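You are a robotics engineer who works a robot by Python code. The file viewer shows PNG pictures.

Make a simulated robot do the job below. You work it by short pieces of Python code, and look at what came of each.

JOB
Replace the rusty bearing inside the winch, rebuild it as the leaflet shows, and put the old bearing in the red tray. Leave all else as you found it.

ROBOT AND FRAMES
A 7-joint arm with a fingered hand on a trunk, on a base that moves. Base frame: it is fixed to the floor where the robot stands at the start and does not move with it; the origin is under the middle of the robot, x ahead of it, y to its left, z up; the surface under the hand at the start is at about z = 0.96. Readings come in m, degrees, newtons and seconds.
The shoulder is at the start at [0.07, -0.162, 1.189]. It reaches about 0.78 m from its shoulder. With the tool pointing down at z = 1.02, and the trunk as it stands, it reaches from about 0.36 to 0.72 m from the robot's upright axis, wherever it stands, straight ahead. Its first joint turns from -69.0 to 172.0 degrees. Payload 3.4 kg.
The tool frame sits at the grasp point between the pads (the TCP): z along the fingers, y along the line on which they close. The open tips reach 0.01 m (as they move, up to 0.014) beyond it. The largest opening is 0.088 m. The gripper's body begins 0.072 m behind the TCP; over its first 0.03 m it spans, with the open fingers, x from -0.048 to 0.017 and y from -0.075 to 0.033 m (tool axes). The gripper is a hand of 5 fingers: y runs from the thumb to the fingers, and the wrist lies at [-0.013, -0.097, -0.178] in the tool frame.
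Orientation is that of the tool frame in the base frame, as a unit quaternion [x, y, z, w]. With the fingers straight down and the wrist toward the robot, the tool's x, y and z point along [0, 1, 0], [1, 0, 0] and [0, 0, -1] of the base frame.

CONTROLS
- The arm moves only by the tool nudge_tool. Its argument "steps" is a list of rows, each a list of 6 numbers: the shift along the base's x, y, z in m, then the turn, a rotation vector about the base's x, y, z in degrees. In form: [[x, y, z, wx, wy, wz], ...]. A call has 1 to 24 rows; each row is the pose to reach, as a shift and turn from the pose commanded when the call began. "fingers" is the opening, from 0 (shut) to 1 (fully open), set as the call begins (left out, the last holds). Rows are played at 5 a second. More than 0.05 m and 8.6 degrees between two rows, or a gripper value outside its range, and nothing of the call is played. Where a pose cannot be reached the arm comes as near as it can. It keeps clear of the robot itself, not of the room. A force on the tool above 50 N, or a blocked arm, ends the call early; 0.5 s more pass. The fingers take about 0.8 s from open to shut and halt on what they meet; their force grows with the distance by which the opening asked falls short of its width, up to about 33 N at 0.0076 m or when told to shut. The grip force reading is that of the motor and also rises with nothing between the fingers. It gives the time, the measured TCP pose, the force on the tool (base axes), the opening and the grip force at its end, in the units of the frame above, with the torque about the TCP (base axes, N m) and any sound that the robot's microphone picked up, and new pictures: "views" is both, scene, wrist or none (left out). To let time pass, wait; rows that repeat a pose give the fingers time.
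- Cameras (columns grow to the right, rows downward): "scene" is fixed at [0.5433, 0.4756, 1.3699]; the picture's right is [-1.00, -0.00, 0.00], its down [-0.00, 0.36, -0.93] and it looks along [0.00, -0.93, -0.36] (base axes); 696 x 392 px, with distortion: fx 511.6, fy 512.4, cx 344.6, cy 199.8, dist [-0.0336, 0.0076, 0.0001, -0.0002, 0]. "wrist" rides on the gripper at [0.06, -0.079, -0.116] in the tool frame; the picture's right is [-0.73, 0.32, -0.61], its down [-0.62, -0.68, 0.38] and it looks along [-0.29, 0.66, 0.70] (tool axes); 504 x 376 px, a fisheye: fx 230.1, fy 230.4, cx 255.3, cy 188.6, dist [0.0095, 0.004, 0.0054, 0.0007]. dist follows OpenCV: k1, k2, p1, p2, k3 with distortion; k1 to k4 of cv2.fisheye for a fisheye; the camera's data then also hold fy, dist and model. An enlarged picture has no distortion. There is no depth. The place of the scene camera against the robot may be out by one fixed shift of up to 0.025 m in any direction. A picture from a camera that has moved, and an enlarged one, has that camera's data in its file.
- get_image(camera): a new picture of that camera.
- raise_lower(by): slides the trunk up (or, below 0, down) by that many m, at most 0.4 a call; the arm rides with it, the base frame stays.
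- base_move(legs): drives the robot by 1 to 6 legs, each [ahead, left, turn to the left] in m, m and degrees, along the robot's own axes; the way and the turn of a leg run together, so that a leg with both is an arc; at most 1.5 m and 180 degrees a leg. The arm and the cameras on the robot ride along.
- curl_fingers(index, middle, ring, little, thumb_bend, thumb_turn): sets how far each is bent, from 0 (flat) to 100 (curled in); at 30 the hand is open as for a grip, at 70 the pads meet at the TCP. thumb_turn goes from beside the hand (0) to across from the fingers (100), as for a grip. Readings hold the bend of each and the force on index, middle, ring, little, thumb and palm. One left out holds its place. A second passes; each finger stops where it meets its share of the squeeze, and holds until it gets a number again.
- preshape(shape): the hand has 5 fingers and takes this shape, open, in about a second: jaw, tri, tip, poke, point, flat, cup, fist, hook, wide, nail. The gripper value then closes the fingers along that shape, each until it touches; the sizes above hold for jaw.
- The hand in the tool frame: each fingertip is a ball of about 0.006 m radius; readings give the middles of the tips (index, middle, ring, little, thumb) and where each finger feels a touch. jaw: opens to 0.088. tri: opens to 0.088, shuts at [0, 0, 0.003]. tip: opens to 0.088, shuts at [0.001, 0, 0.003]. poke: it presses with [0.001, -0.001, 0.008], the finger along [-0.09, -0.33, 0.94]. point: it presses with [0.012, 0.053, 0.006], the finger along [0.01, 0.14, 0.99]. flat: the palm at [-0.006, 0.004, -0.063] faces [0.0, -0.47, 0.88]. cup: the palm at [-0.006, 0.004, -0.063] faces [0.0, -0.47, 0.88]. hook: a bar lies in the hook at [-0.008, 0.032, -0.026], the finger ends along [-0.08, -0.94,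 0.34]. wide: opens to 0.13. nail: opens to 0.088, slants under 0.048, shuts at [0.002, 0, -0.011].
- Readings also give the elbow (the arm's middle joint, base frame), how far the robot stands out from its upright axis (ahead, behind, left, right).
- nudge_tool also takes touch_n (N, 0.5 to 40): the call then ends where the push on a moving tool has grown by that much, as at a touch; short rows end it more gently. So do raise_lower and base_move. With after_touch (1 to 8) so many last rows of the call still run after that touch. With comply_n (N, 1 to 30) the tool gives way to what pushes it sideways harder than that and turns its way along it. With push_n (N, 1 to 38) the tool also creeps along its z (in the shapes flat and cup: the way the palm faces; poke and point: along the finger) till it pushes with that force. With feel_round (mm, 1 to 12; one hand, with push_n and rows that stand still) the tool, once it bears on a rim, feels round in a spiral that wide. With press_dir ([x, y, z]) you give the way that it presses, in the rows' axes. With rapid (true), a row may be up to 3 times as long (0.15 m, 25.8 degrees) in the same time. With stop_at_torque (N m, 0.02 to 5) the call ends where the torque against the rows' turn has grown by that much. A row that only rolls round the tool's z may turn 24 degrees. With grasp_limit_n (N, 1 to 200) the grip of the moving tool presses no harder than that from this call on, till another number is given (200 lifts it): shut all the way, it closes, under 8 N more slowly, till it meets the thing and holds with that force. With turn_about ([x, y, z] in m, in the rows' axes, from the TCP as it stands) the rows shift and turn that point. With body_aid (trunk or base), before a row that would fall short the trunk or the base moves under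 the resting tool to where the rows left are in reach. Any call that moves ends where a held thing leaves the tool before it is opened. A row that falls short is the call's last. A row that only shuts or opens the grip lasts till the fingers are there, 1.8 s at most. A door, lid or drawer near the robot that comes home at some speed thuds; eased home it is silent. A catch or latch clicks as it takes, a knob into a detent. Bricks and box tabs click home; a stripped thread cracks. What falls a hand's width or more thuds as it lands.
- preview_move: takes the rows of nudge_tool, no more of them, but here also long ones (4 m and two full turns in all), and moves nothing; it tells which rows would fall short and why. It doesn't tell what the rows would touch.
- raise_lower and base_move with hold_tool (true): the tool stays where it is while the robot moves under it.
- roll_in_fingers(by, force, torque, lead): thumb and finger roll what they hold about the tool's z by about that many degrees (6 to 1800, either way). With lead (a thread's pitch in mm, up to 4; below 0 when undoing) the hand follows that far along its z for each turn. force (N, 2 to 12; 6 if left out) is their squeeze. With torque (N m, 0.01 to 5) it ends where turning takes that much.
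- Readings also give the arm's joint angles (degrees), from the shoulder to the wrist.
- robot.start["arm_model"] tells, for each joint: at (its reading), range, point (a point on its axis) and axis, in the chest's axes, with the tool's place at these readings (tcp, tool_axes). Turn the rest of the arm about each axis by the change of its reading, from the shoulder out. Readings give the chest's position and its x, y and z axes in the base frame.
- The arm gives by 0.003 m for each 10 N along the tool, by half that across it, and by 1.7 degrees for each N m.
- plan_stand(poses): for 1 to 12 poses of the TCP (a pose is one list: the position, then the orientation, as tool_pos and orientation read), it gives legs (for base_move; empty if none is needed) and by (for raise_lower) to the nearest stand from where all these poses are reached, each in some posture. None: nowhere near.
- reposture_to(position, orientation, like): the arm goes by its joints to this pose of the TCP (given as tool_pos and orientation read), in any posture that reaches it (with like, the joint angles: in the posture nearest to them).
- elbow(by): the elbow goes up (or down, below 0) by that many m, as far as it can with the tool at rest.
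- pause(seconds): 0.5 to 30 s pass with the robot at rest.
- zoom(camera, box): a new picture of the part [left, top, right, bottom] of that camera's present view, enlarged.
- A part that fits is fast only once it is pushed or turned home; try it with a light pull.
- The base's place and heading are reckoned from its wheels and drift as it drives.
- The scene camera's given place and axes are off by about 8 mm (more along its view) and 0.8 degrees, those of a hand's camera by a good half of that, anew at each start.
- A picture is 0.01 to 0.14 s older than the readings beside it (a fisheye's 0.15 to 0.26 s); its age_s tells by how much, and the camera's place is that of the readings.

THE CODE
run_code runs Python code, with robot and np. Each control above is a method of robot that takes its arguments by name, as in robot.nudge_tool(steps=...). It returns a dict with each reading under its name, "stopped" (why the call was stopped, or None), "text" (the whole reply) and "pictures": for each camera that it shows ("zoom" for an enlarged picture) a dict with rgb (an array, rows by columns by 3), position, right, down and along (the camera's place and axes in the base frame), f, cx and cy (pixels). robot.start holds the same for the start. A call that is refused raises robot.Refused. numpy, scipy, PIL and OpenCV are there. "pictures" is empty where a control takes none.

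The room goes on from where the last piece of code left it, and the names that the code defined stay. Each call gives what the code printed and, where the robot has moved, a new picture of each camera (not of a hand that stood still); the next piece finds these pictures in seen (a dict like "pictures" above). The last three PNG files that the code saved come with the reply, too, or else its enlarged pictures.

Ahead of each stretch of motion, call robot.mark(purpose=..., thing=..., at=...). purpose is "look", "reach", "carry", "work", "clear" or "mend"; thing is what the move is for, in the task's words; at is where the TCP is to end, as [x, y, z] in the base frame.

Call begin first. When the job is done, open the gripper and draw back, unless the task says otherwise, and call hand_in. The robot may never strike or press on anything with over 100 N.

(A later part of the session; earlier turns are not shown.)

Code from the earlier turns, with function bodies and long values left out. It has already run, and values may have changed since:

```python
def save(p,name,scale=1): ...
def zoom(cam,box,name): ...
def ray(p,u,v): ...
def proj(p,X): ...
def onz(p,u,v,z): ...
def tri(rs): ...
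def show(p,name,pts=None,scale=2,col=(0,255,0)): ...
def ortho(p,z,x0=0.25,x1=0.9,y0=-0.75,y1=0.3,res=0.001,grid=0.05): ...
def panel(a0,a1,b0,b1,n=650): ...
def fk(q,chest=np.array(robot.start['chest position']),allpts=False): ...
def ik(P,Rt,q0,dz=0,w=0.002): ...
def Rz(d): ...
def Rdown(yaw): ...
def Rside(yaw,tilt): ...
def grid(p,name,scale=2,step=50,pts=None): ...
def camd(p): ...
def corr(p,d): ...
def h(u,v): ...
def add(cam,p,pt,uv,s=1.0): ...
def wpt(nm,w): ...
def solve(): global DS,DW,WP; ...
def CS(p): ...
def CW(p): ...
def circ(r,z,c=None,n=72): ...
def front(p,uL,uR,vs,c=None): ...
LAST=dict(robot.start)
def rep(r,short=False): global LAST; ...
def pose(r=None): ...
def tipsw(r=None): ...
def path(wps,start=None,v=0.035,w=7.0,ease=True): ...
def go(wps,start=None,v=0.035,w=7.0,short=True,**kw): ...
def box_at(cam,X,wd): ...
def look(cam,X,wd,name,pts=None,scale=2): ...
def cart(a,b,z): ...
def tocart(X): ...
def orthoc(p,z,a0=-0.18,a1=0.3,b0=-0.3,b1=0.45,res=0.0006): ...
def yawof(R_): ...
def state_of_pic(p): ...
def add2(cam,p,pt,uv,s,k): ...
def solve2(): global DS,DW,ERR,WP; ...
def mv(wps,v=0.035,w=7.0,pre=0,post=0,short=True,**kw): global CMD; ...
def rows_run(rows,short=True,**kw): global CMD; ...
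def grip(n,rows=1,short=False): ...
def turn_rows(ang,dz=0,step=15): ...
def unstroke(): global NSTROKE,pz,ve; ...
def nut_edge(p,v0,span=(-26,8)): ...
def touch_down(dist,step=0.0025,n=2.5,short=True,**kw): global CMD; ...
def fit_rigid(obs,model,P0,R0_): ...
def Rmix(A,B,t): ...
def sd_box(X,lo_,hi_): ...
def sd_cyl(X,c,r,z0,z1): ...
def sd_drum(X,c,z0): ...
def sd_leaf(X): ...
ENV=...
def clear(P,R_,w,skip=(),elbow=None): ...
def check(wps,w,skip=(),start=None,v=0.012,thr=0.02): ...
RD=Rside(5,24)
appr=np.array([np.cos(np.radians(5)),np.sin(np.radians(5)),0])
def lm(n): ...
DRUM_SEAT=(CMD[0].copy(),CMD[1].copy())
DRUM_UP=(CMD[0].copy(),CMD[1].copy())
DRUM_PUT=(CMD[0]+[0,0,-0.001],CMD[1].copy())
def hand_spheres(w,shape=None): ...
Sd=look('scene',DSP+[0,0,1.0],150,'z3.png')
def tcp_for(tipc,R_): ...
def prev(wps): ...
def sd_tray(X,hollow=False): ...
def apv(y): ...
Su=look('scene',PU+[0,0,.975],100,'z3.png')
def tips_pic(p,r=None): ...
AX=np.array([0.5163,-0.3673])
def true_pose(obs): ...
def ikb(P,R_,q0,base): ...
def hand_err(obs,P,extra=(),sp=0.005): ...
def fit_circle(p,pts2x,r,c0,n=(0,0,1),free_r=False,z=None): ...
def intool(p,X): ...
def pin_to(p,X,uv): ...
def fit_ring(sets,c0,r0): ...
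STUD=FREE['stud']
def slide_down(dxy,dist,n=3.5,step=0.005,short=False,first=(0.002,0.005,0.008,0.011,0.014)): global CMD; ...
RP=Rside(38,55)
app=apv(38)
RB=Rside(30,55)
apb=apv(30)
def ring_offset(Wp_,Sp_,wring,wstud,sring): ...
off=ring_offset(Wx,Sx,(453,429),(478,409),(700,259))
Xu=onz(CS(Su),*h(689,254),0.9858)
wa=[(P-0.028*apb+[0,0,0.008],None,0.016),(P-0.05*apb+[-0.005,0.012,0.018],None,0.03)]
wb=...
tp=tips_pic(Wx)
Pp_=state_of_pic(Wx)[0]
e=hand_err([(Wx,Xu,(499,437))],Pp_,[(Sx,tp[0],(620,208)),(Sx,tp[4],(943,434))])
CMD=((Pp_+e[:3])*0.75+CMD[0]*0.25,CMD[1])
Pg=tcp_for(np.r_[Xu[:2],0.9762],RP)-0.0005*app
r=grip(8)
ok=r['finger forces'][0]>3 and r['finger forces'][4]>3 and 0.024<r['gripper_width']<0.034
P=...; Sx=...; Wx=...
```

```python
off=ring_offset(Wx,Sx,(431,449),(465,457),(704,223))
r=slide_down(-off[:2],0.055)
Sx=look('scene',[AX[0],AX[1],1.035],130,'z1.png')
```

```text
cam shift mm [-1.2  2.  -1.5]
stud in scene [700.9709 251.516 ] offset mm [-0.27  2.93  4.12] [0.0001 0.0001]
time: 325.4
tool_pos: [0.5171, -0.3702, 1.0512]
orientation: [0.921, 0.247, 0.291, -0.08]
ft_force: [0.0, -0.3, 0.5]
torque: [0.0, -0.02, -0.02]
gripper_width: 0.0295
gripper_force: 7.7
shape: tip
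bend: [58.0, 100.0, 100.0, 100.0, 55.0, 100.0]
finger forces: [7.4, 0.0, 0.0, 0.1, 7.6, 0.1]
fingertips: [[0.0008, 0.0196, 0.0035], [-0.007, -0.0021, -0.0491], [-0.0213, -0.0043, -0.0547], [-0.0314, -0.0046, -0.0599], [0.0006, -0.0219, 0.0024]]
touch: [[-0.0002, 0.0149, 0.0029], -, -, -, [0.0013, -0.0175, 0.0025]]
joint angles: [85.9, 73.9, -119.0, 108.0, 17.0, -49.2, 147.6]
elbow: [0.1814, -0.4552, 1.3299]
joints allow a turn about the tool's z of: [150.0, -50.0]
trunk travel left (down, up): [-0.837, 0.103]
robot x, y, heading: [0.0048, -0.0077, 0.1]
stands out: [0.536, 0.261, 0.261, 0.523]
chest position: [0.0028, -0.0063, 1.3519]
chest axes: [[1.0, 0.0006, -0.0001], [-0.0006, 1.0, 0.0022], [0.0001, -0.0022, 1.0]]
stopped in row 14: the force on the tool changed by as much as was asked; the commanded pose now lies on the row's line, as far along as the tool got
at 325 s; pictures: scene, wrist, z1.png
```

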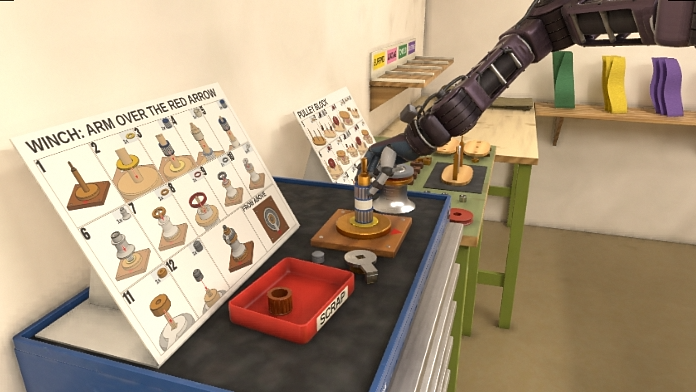

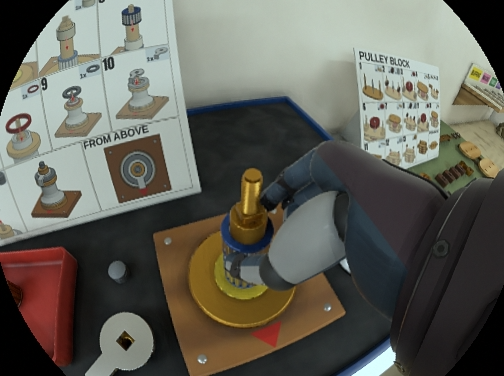

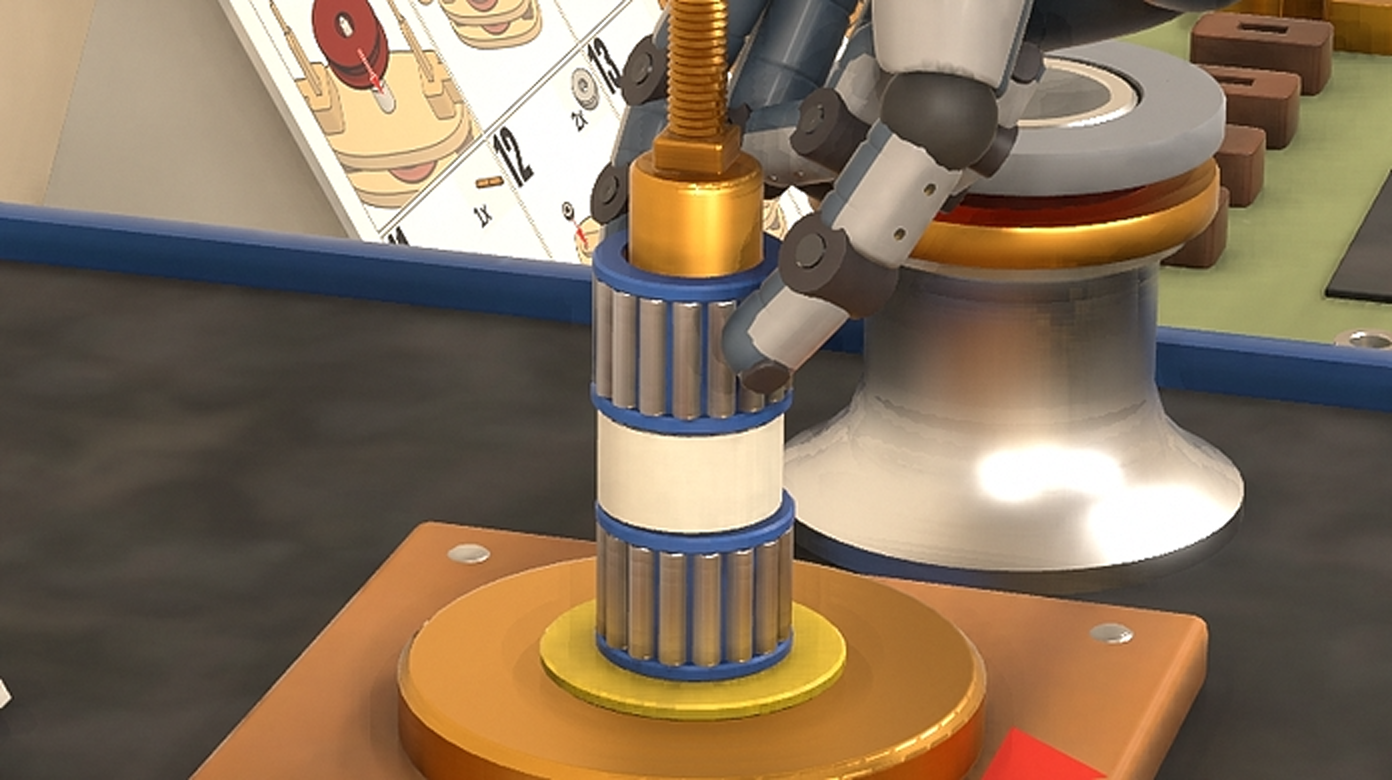

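```python
ENV['stack']=lambda X:sd_cyl(X,(0,0),.017,.99,1.059)
CMD=(np.r_[(tcp_for([AX[0],AX[1],1.049],RB)+0.0012*RB[:,1])[:2]+[0.0004,0],CMD[0][2]],CMD[1])
Xd=onz(CS(Sd),*h(697,196),1.0435); print(Xd,tocart(Xd),DRUM_PUT[0])
P=CMD[0]
wa=[(P-0.03*apb+[0,0,0.006],None,0.016),(P+[-0.075,-0.022,0.022],Rside(22,48),0.03),(np.array([0.40,-0.42,1.07]),Rside(14,38),0.03)]
GD=np.r_[DRUM_PUT[0][:2],1.002]
wb=[(GD-0.085*appr+[0,0.03,0.04],Rside(8,29)),(GD-0.07*appr+[0,0.005,0.018],RD),(GD-0.045*appr+[0,0,0.006],RD,0.02)]
check(wa,0.05); SHAPE='tri'; check(wb+[(GD,RD)],0.078,start=wa[-1][:2]); prev(wa+wb+[(GD,RD)])
```

```text
[ 0.451  -0.5058  1.0435] [-0.0192 -0.1519  1.0435] [ 0.4501 -0.5018  0.9999]
{'spindle': (0.0116, 0.0), 'stack': (0.0056, 0.0)}
{'cart': (0.0132, 0.94), 'rimF': (0.013, 0.69), 'rimR': (0.0142, 0.69), 'drum': (0.0043, 0.94)}
every row is in reach
at 325 s; pictures: scene, wrist
```

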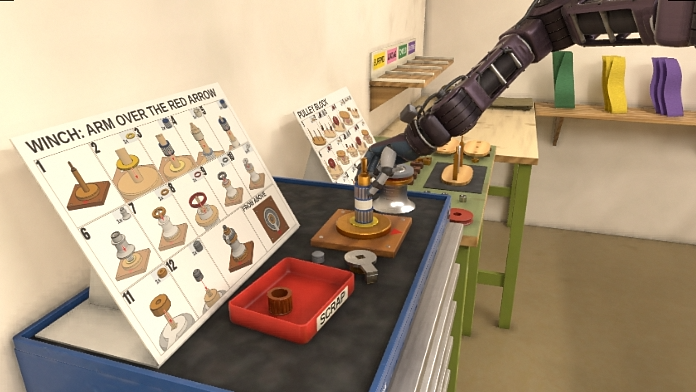

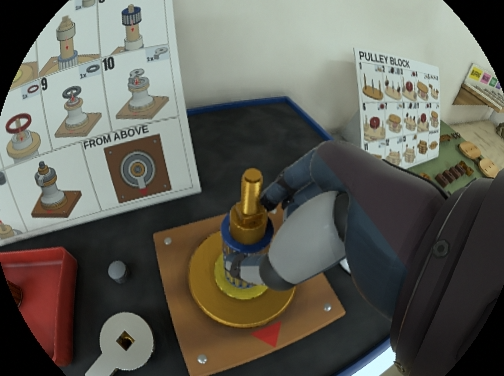

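```python
robot.mark(purpose='clear',thing='upper bearing',at=[float(x) for x in wa[-1][0]])
mv(wa,pre=1,fingers=0.58)
robot.mark(purpose='reach',thing='drum of the winch',at=[float(x) for x in GD])
rep(robot.preshape(shape='tri'),True)
mv(wb,v=0.028,fingers=0.88,short=False)
Wx=look('wrist',[0.47,-0.45,1.03],300,'z2.png',np.vstack([circ(.0383,1.0445,Xd,48),[lm(n) for n in 'ABCD'],[STUD]]))
Sx=look('scene',GD-0.02*appr+[0,0,.01],150,'z1.png',tips_pic(Wx)[[0,1,4]])
```

```text
t 331.1 pos [0.402, -0.4194, 1.0685] F [-0.3, -0.3, 0.5] T [-0.02, -0.01, 0.0] w 0.0511 ff [0.0, 0.0, 0.0, 0.0, 0.0, 0.0] stop None
t 332.1 pos [0.402, -0.4194, 1.0687] F [0.1, 0.4, -0.6] T [0.01, 0.01, -0.02] w 0.0796 ff [0.0, 0.0, 0.0, 0.0, 0.0, 0.0] stop None
time: 334.6
tool_pos: [0.4095, -0.5081, 1.0078]
orientation: [0.839, 0.035, 0.543, -0.023]
ft_force: [-0.3, 0.3, -0.2]
torque: [0.0, -0.02, 0.01]
gripper_width: 0.0786
gripper_force: 0.0
shape: tri
bend: [37.0, 35.0, 95.0, 96.0, 35.0, 98.0]
finger forces: [0.0, 0.1, 0.0, 0.1, 0.0, 0.1]
fingertips: [[0.0063, 0.0389, 0.0046], [-0.0075, 0.0438, 0.0031], [-0.021, -0.0053, -0.0466], [-0.0309, -0.0072, -0.0535], [0.0001, -0.0448, 0.0036]]
joint angles: [-22.6, 27.8, 27.7, 99.2, -4.2, -23.8, 115.6]
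elbow: [-0.0058, -0.3217, 1.0954]
joints allow a turn about the tool's z of: [180.0, -120.0]
trunk travel left (down, up): [-0.837, 0.103]
robot x, y, heading: [0.0048, -0.0077, 0.1]
stands out: [0.425, 0.261, 0.261, 0.57]
chest position: [0.0013, -0.0062, 1.3513]
chest axes: [[1.0, 0.0006, 0.0005], [-0.0006, 1.0, 0.0021], [-0.0005, -0.0021, 1.0]]
at 335 s; pictures: scene, wrist, z2.png, z1.png
```

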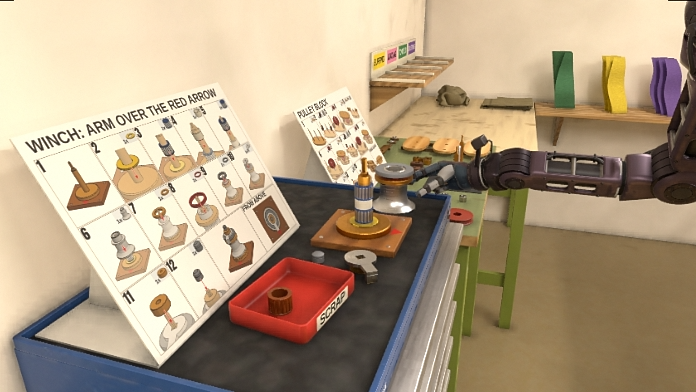

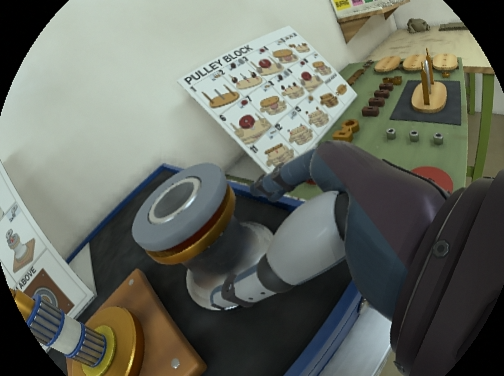

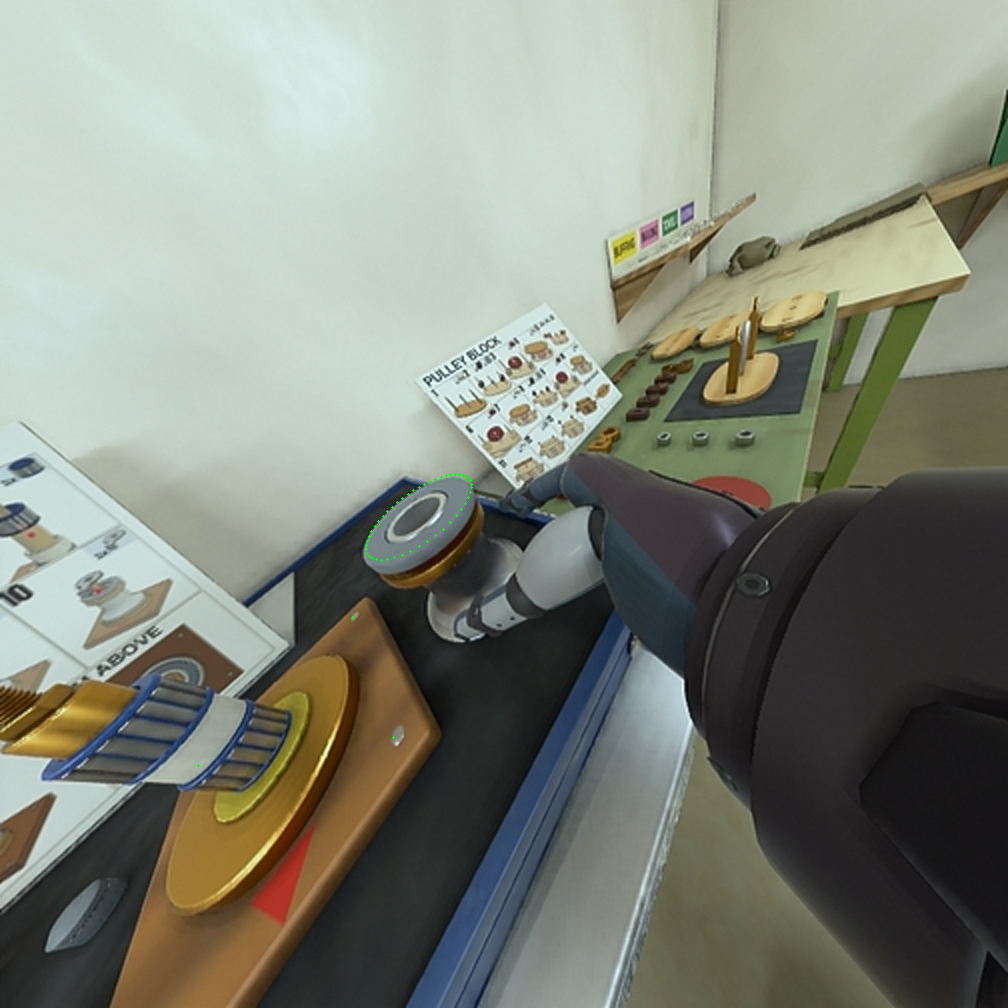

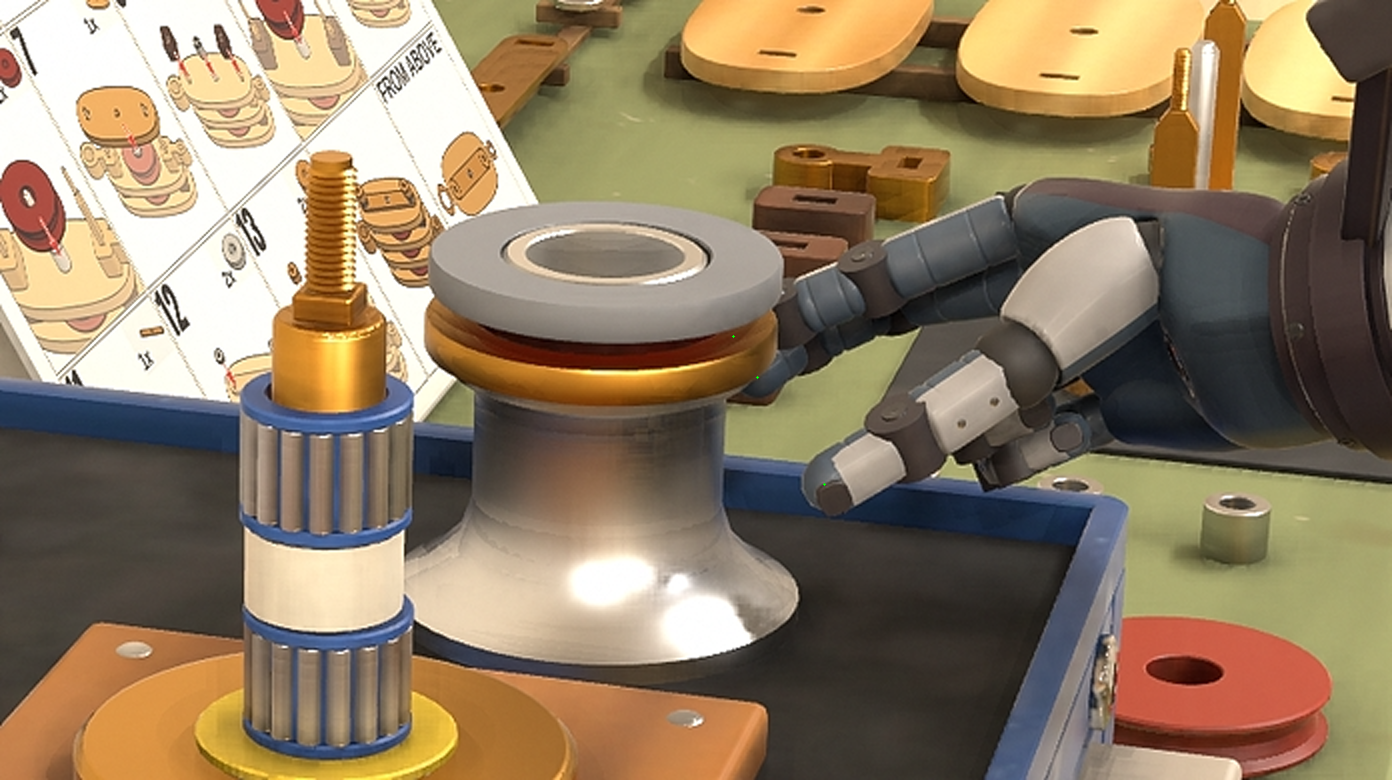

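```python
import inspect
print(CMD)
print(LAST['text'][:1500] if 'text' in LAST else LAST.keys())
from PIL import Image
s=robot.get_image(camera='scene'); w=robot.get_image(camera='wrist')
Image.fromarray(s['pictures']['scene']['rgb']).resize((1392,784),Image.LANCZOS).save('s0.png')
Image.fromarray(w['pictures']['wrist']['rgb']).resize((1008,752),Image.LANCZOS).save('w0.png')
```

```text
(array([ 0.4053, -0.5057,  1.008 ]), array([[ 0.4052,  0.0872,  0.9101],
       [ 0.0354, -0.9962,  0.0796],
       [ 0.9135,  0.    , -0.4067]]))
time: 334.6
tool_pos: [0.4095, -0.5081, 1.0078]
orientation: [0.839, 0.035, 0.543, -0.023]
ft_force: [-0.3, 0.3, -0.2]
torque: [0.0, -0.02, 0.01]
gripper_width: 0.0786
gripper_force: 0.0
shape: tri
bend: [37.0, 35.0, 95.0, 96.0, 35.0, 98.0]
finger forces: [0.0, 0.1, 0.0, 0.1, 0.0, 0.1]
fingertips: [[0.0063, 0.0389, 0.0046], [-0.0075, 0.0438, 0.0031], [-0.021, -0.0053, -0.0466], [-0.0309, -0.0072, -0.0535], [0.0001, -0.0448, 0.0036]]
joint angles: [-22.6, 27.8, 27.7, 99.2, -4.2, -23.8, 115.6]
elbow: [-0.0058, -0.3217, 1.0954]
joints allow a turn about the tool's z of: [180.0, -120.0]
trunk travel left (down, up): [-0.837, 0.103]
robot x, y, heading: [0.0048, -0.0077, 0.1]
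stands out: [0.425, 0.261, 0.261, 0.57]
chest position: [0.0013, -0.0062, 1.3513]
chest axes: [[1.0, 0.0006, 0.0005], [-0.0006, 1.0, 0.0021], [-0.0005, -0.0021, 1.0]]
at 335 s; pictures: s0.png, w0.png
```

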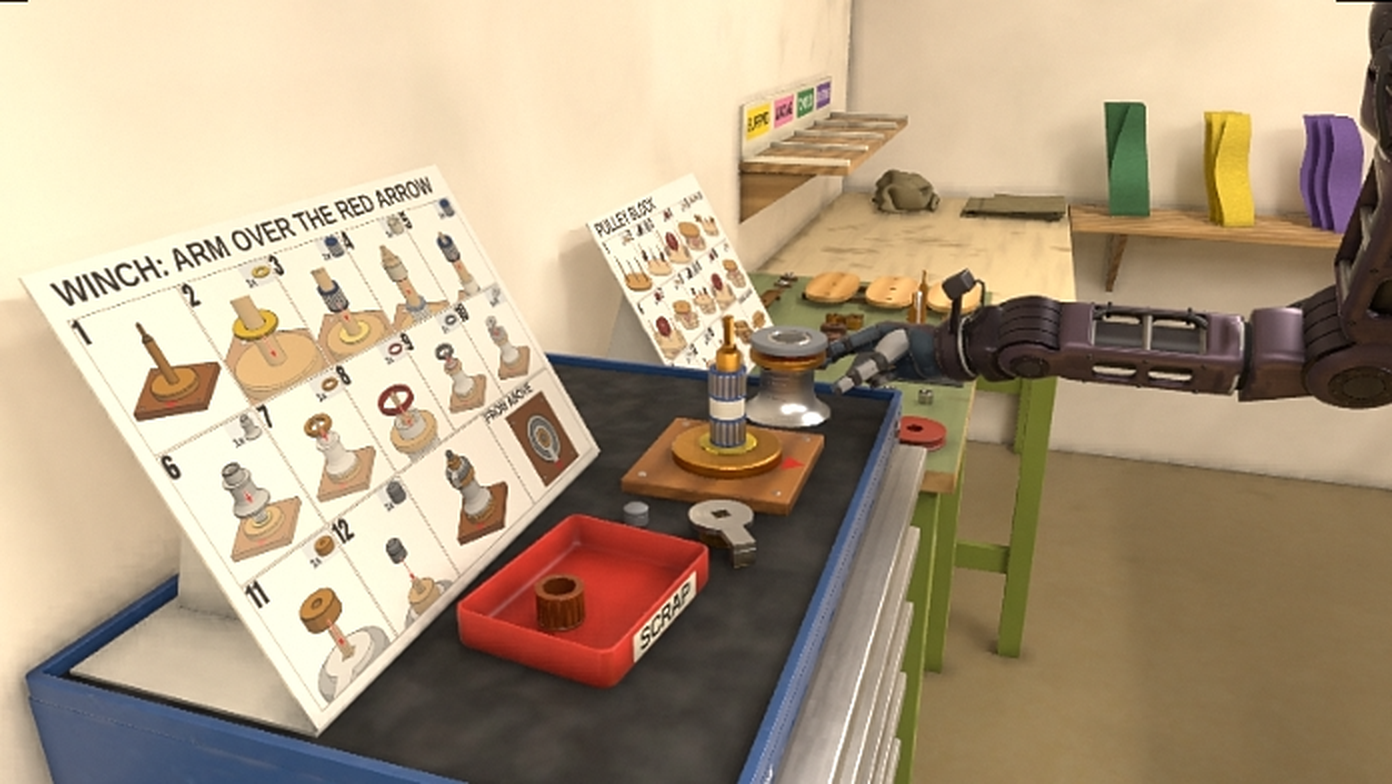

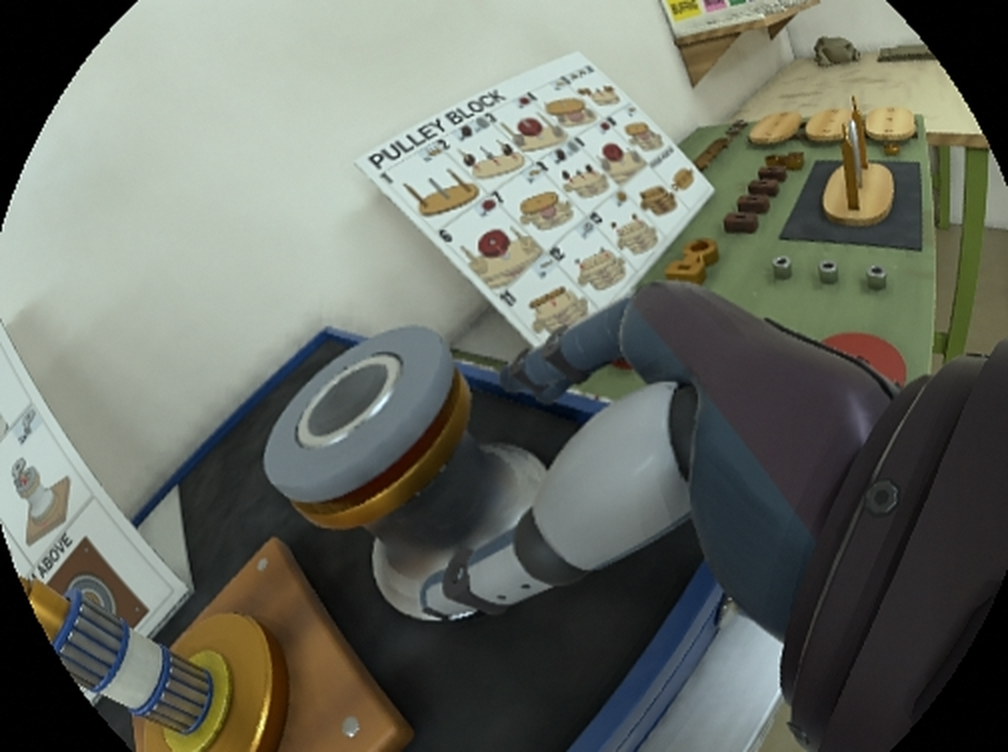

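```python
print(GD,appr,Xd,DRUM_PUT,DRUM_UP,DRUM_SEAT)
true_pose([(Wx,'C',(398,736)),(Wx,'D',(354,616))])
Wd=look('wrist',np.array([0.452,-0.504,1.02]),170,'wd.png')
Sd=look('scene',np.array([0.44,-0.504,1.01]),110,'sd.png')
```

```text
[ 0.4501 -0.5018  1.002 ] [0.9962 0.0872 0.    ] [ 0.451  -0.5058  1.0435] (array([ 0.4501, -0.5018,  0.9999]), array([[ 0.4052,  0.0872,  0.9101],
       [ 0.0354, -0.9962,  0.0796],
       [ 0.9135,  0.    , -0.4067]])) (array([ 0.5153, -0.3674,  1.167 ]), array([[ 0.4052,  0.0872,  0.9101],
       [ 0.0354, -0.9962,  0.0796],
       [ 0.9135,  0.    , -0.4067]])) (array([ 0.5153, -0.3674,  1.029 ]), array([[ 0.4052,  0.0872,  0.9101],
       [ 0.0354, -0.9962,  0.0796],
       [ 0.9135,  0.    , -0.4067]]))
err mm [1.88 1.43 0.38] deg [ 0.01  0.01 -0.01] res [-0.1 -0.   0.1  0.1]
true [ 0.409  -0.505   1.0071] CMD [ 0.4053 -0.5057  1.008 ] read [ 0.4095 -0.5081  1.0078]
at 335 s; pictures: wd.png, sd.png
```

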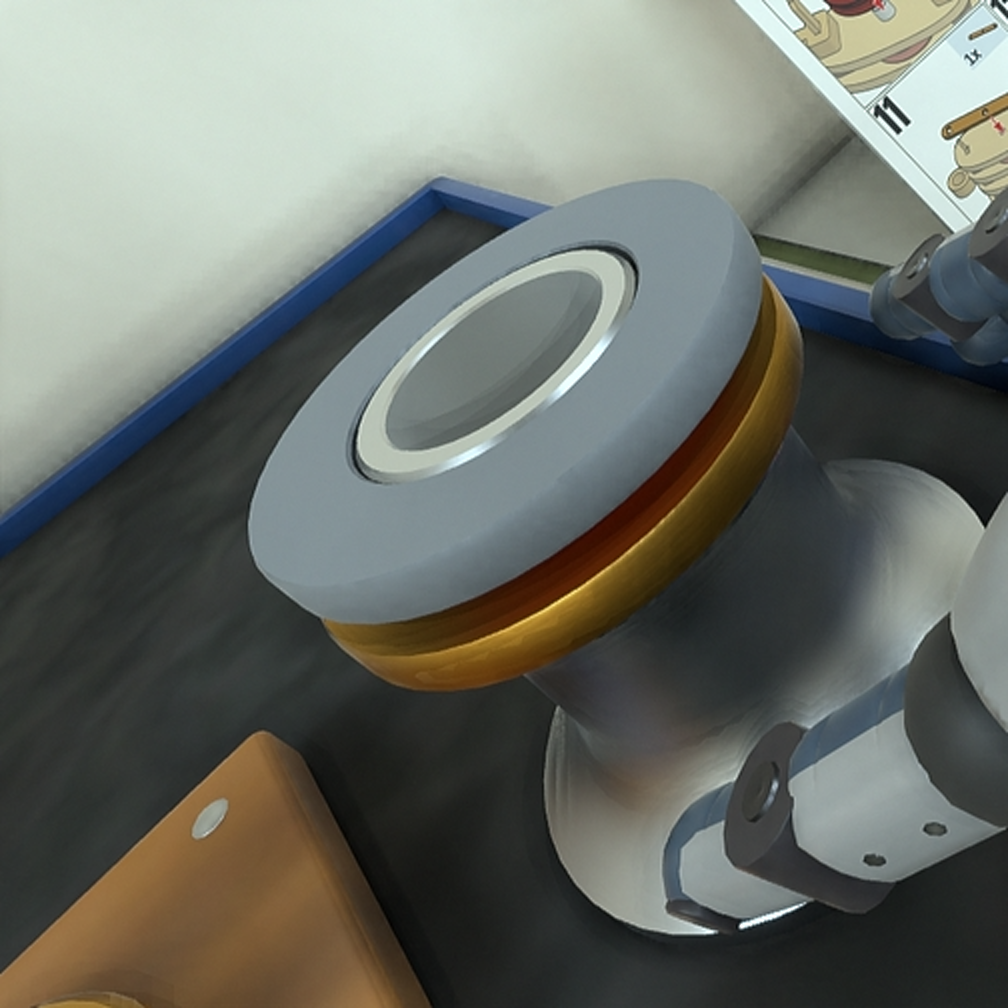

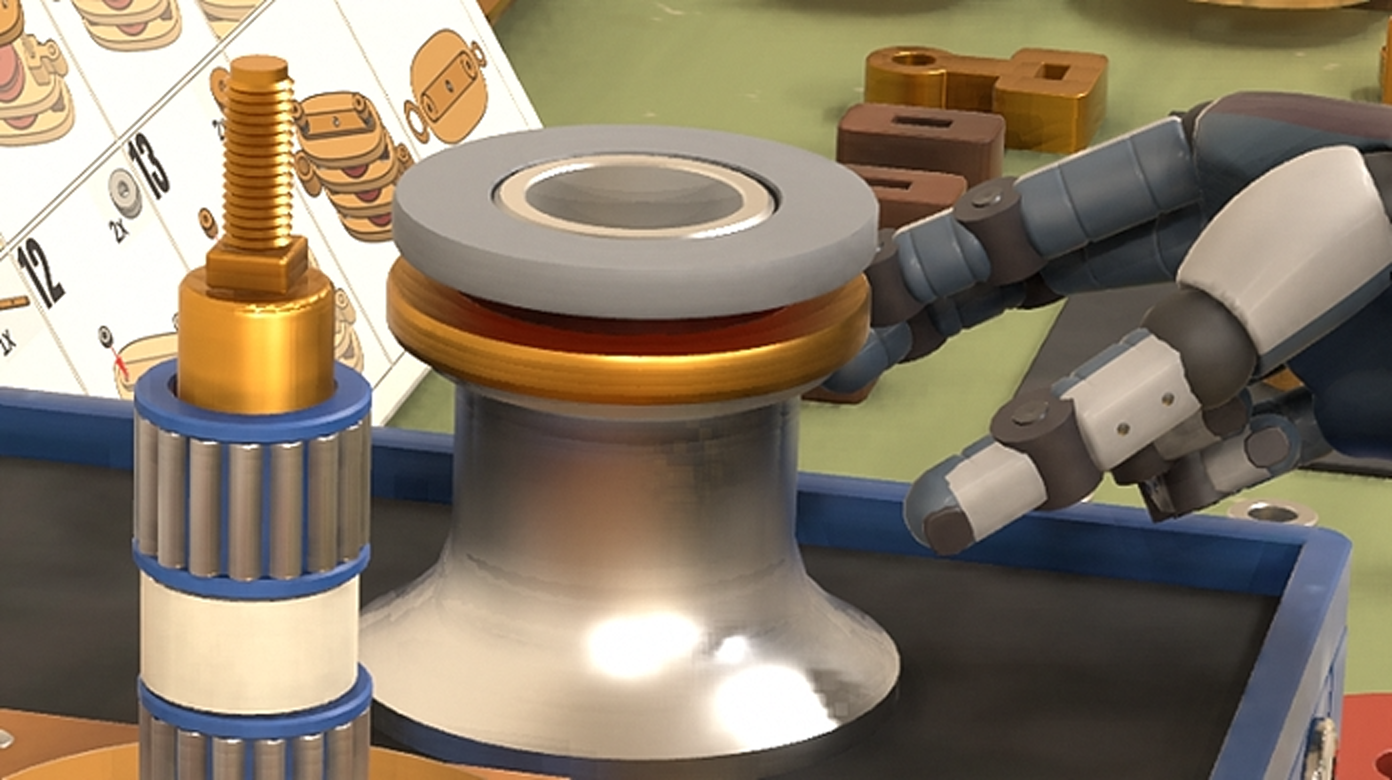

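```python
print('stud in scene pred',(proj(CS(Sd),STUD)[0]+.5)*2-.5,'seen ~ (260,65)')
Pn,Rn=state_of_pic(Wd); print('pic pose',Pn,'Wx pose',state_of_pic(Wx)[0])
e=hand_err([(Wd,'D',(210,819))],Pn)
# neck rim (outer edge of light ring) in the wrist picture
neck=[(357,452),(380,480),(430,478),(500,447),(570,391),(620,325),(635,280),(612,254),(570,252),(500,280),(430,334),(380,395)]
c=fit_circle(CW(Wd),neck,0.0195,[0.45,-0.504,1.044],z=1.0435,free_r=True)
print('neck - TCP (pic)',c-Pn)
X,rs=tri([ray(CW(Wd),*h(497,365)),ray(CS(Sd),*h(637,196))]); print(X,rs)
print(front(Sd,455,798,[450],c=np.array([0.451,-0.504])))
T=tips_pic(Wd); print(T)
print((proj(CS(Sd),T[4])[0]+.5)*2-.5)
```

```text
stud in scene pred [259.3931  64.6061] seen ~ (260,65)
pic pose [ 0.4071 -0.5064  1.0067] Wx pose [ 0.4071 -0.5064  1.0067]
err mm [1.01 1.47 1.69] deg [ 0.01 -0.01  0.01] res [-0. -0.]
centre [ 0.4495 -0.5019  1.0435] r 0.0222 res mm [-0.14  0.01  0.35  0.6   0.07 -0.58 -0.22 -0.45  0.36  0.97 -0.06 -0.91]
neck - TCP (pic) [0.0424 0.0046 0.0368]
[ 0.4506 -0.5016  1.0432] [0.0011525556832158233, 0.0011525556832159849]
('dia 0.0555', array([ 0.4511, -0.504 ]), [np.float64(1.0104)])
[[ 0.4171 -0.5446  1.0106]
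 [ 0.4105 -0.5501  0.9986]
 [ 0.3557 -0.5054  1.0067]
 [ 0.3453 -0.5044  1.0005]
 [ 0.4067 -0.4615  1.0053]]
[935.4427 512.8354]
at 335 s; pictures: none, as the robot has not moved
```

```python
robot.mark(purpose='reach',thing='drum',at=[0.450,-0.502,1.001])
tgt=CMD[0]+np.array([0.0425,0.0043,-0.0065])
r=mv([(tgt,None)],v=0.012)
print(LAST['fingertips'])
r=grip(26)
Wg=look('wrist',np.array([0.452,-0.504,1.03]),200,'wd.png')
Sg=look('scene',np.array([0.44,-0.504,1.01]),110,'sd.png')
```

```text
t 336.8 pos [0.4503, -0.5018, 1.0007] F [-1.1, -0.9, -0.3] T [0.03, 0.01, -0.01] w 0.077 ff [0.1, 0.0, 0.0, 0.1, 0.1, 0.0] stop None
[[0.008, 0.0453, 0.0029], [-0.0075, 0.0438, 0.0031], [-0.021, -0.0053, -0.0466], [-0.0309, -0.0072, -0.0535], [0.0001, -0.0448, 0.0036]]
time: 338.8
tool_pos: [0.4502, -0.5022, 1.0005]
orientation: [0.838, 0.036, 0.543, -0.021]
ft_force: [0.0, -1.0, 0.2]
mean force: [0.16, -0.39, 0.19]
torque: [-0.01, 0.0, -0.05]
gripper_width: 0.0434
gripper_force: 26.3
shape: tri
bend: [47.0, 48.0, 99.0, 100.0, 51.0, 100.0]
finger forces: [13.5, 13.0, 0.1, 0.0, 25.4, 0.1]
fingertips: [[0.0071, 0.0306, 0.0029], [-0.0066, 0.0295, 0.003], [-0.0204, -0.0062, -0.0508], [-0.0306, -0.006, -0.056], [-0.0004, -0.0315, 0.003]]
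touch: [[0.0074, 0.0278, 0.0042], [-0.0073, 0.0276, 0.0038], -, -, [-0.0001, -0.0277, 0.001]]
joint angles: [-13.7, 27.3, 24.1, 93.2, -6.1, -24.7, 113.5]
elbow: [0.0332, -0.3177, 1.0805]
joints allow a turn about the tool's z of: [170.0, -110.0]
trunk travel left (down, up): [-0.837, 0.103]
robot x, y, heading: [0.0048, -0.0077, 0.1]
stands out: [0.466, 0.261, 0.261, 0.56]
chest position: [0.0017, -0.0064, 1.3513]
chest axes: [[1.0, 0.0006, 0.0002], [-0.0006, 1.0, 0.0022], [-0.0002, -0.0022, 1.0]]
at 339 s; pictures: scene, wrist, wd.png, sd.png
```

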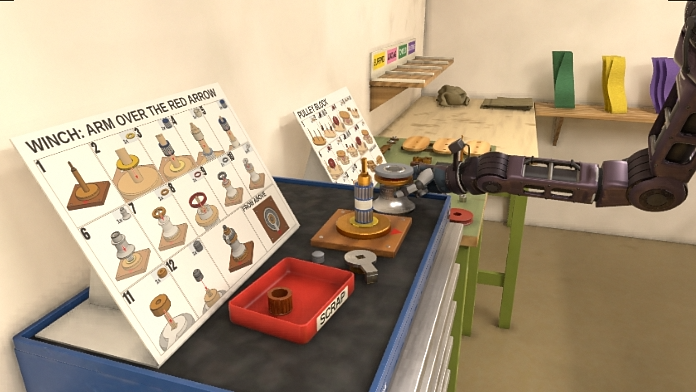

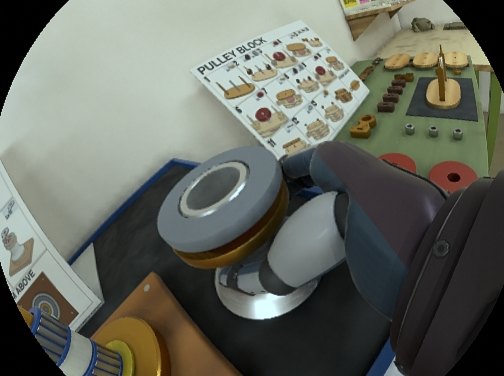

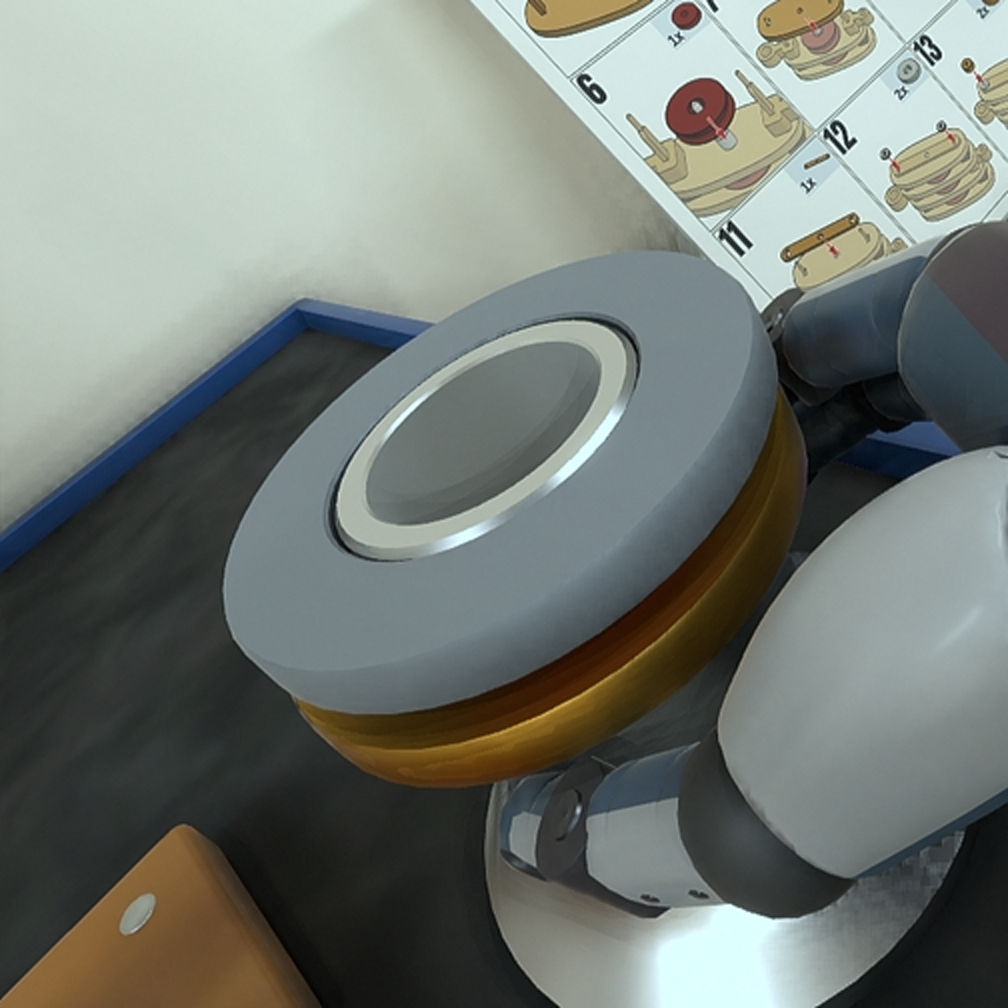

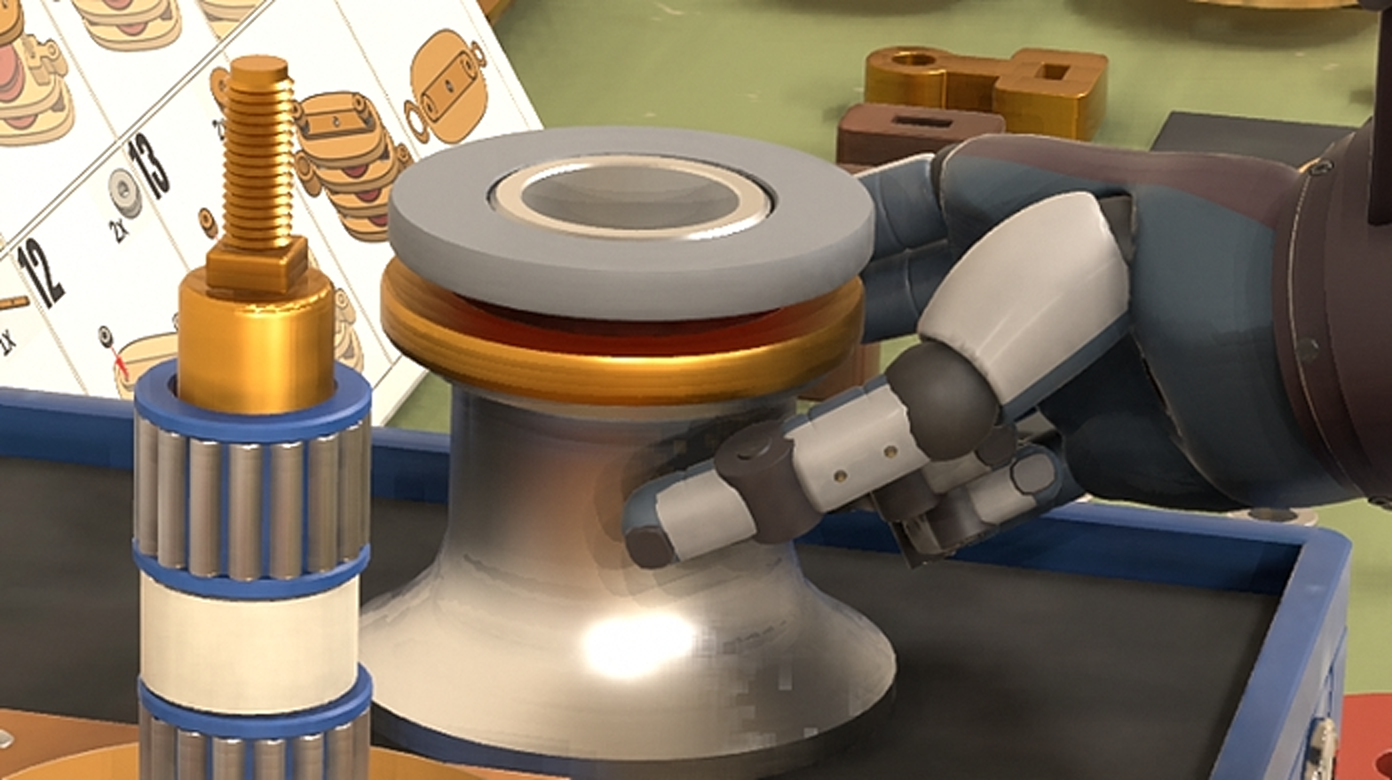

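```python
G0=CMD[0].copy()
dl=np.r_[AX-np.array([0.4518,-0.5028]),0]
up=lambda z:np.array([0,0,z])
wps=[(G0+up(0.015),None,0.012),(G0+0.3*dl+up(0.125),None,0.028),(G0+0.55*dl+up(0.163),None,0.028),(G0+0.93*dl+up(0.168),None,0.022),(G0+dl+up(0.160),None,0.01),(G0+dl+up(0.125),None,0.012)]
print(len(path(wps,CMD)))
prev(wps)
robot.mark(purpose='carry',thing='drum',at=list(np.round(G0+dl+up(0.03),3)))
r=mv(wps,short=False)
Wg=look('wrist',np.array([0.5,-0.375,1.1]),300,'wd.png')
Sg=look('scene',np.array([0.51,-0.367,1.10]),170,'sd.png')
```

```text
16
every row is in reach

time: 343.2
tool_pos: [0.514, -0.3674, 1.125]
orientation: [0.839, 0.035, 0.542, -0.023]
ft_force: [0.2, 0.2, -6.7]
torque: [0.02, 0.03, 0.0]
gripper_width: 0.0417
gripper_force: 26.0
shape: tri
bend: [48.0, 49.0, 100.0, 100.0, 57.0, 100.0]
finger forces: [13.1, 13.4, 0.0, 0.0, 26.3, 0.0]
fingertips: [[0.0058, 0.0299, 0.0034], [-0.0082, 0.0308, 0.0028], [-0.021, -0.004, -0.0551], [-0.0305, -0.0045, -0.0593], [-0.0013, -0.0322, 0.0016]]
touch: [[0.0063, 0.0273, 0.0045], [-0.0082, 0.0271, 0.0026], -, -, [-0.0007, -0.0293, 0.0006]]
joint angles: [0.1, 27.0, 6.5, 120.9, -15.4, -65.3, 116.6]
elbow: [0.0992, -0.307, 1.0794]
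joints allow a turn about the tool's z of: [20.0, -330.0]
trunk travel left (down, up): [-0.837, 0.103]
robot x, y, heading: [0.0048, -0.0077, 0.1]
stands out: [0.53, 0.261, 0.261, 0.424]
chest position: [0.0035, -0.0079, 1.351]
chest axes: [[1.0, 0.0006, -0.001], [-0.0006, 1.0, 0.0024], [0.001, -0.0024, 1.0]]
at 343 s; pictures: scene, wrist, wd.png, sd.png
```

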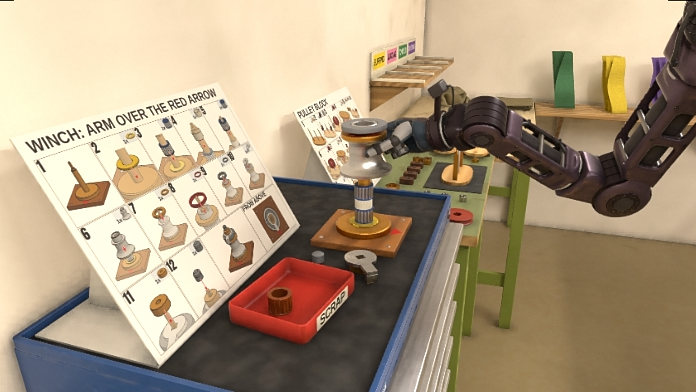

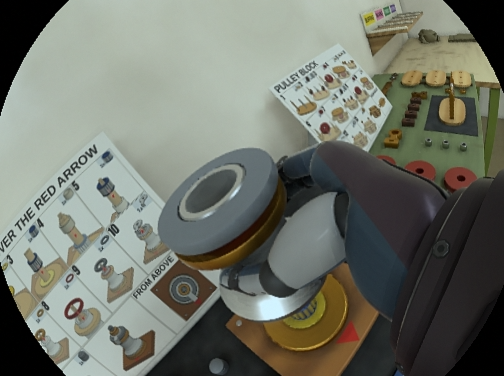

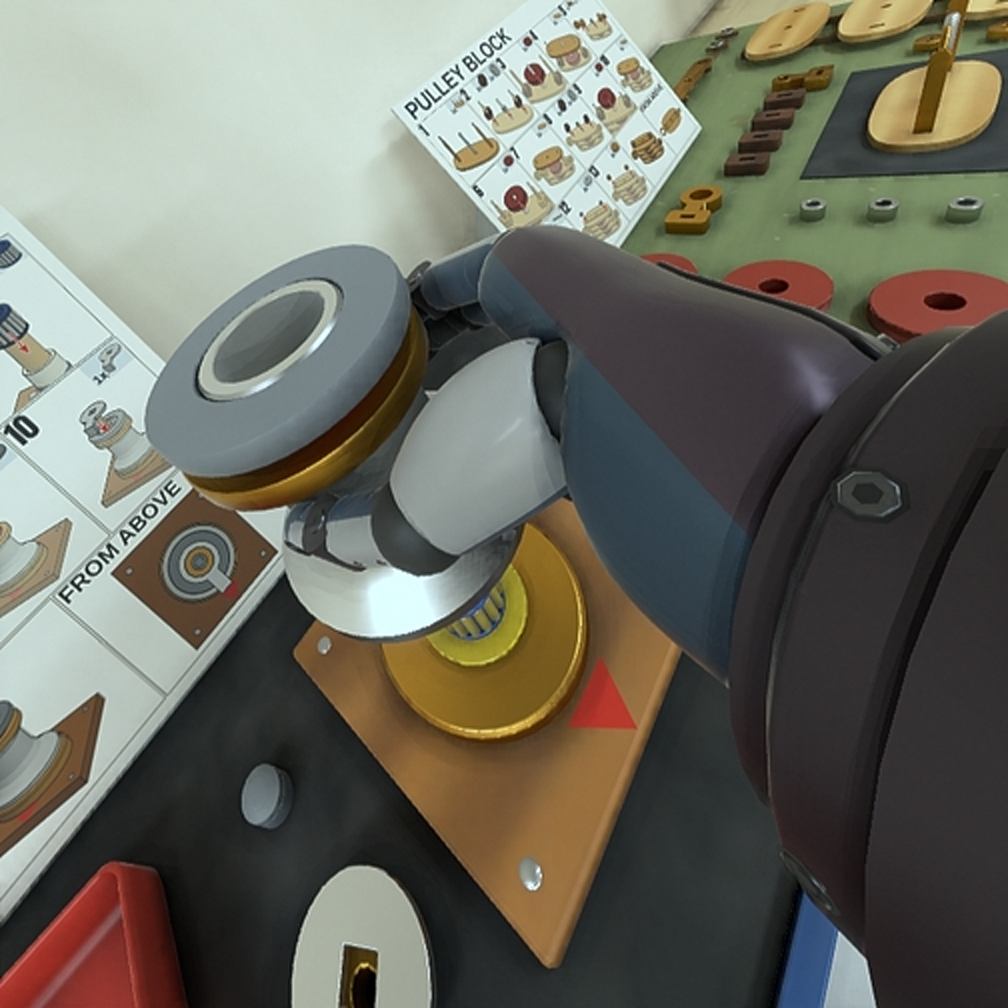

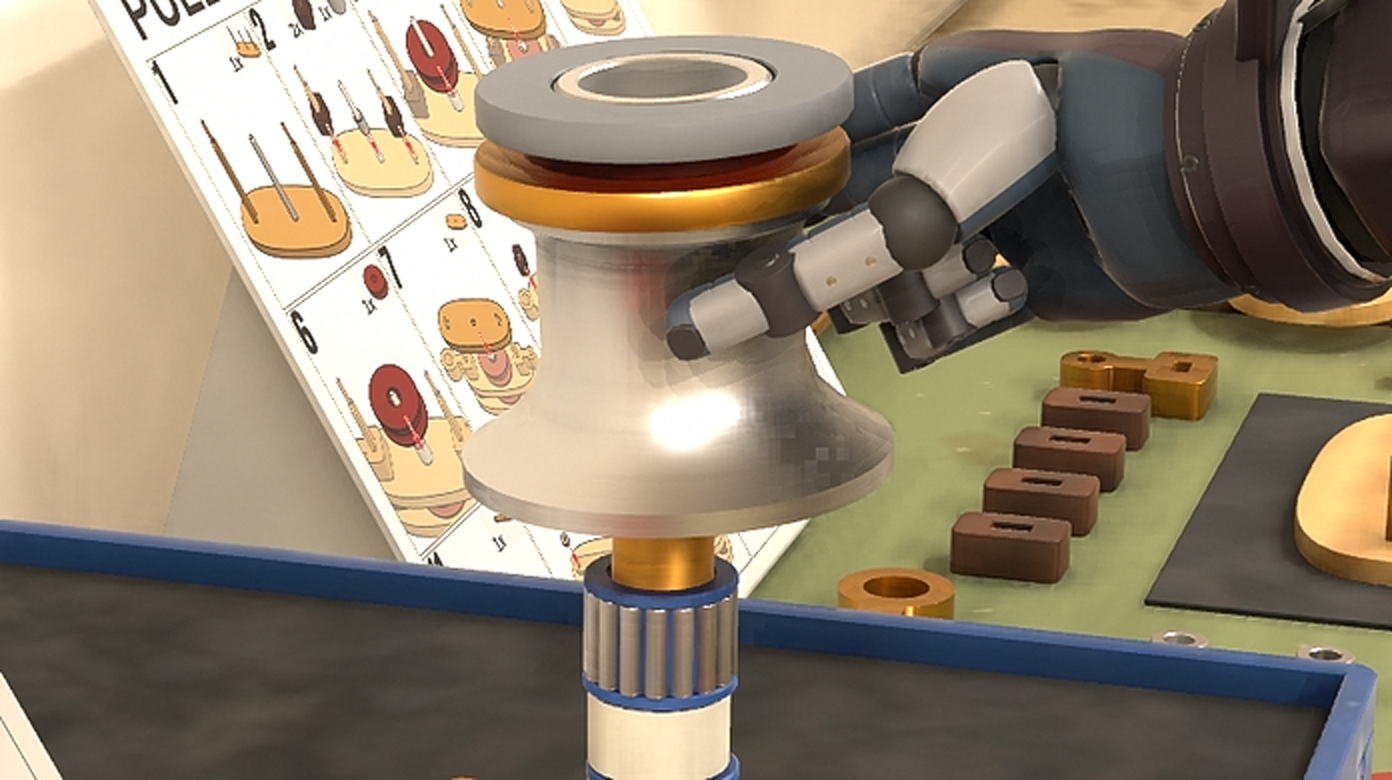

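```python
W1=look('wrist',np.array([0.516,-0.367,1.14]),170,'w1.png')
W2=look('wrist',np.array([0.50,-0.35,0.975]),130,'w2.png')
S1=look('scene',np.array([0.516,-0.367,1.112]),150,'s1.png')
print(W1.get('age_s'))
```

```text
0.195
at 343 s; pictures: w1.png, w2.png, s1.png
```

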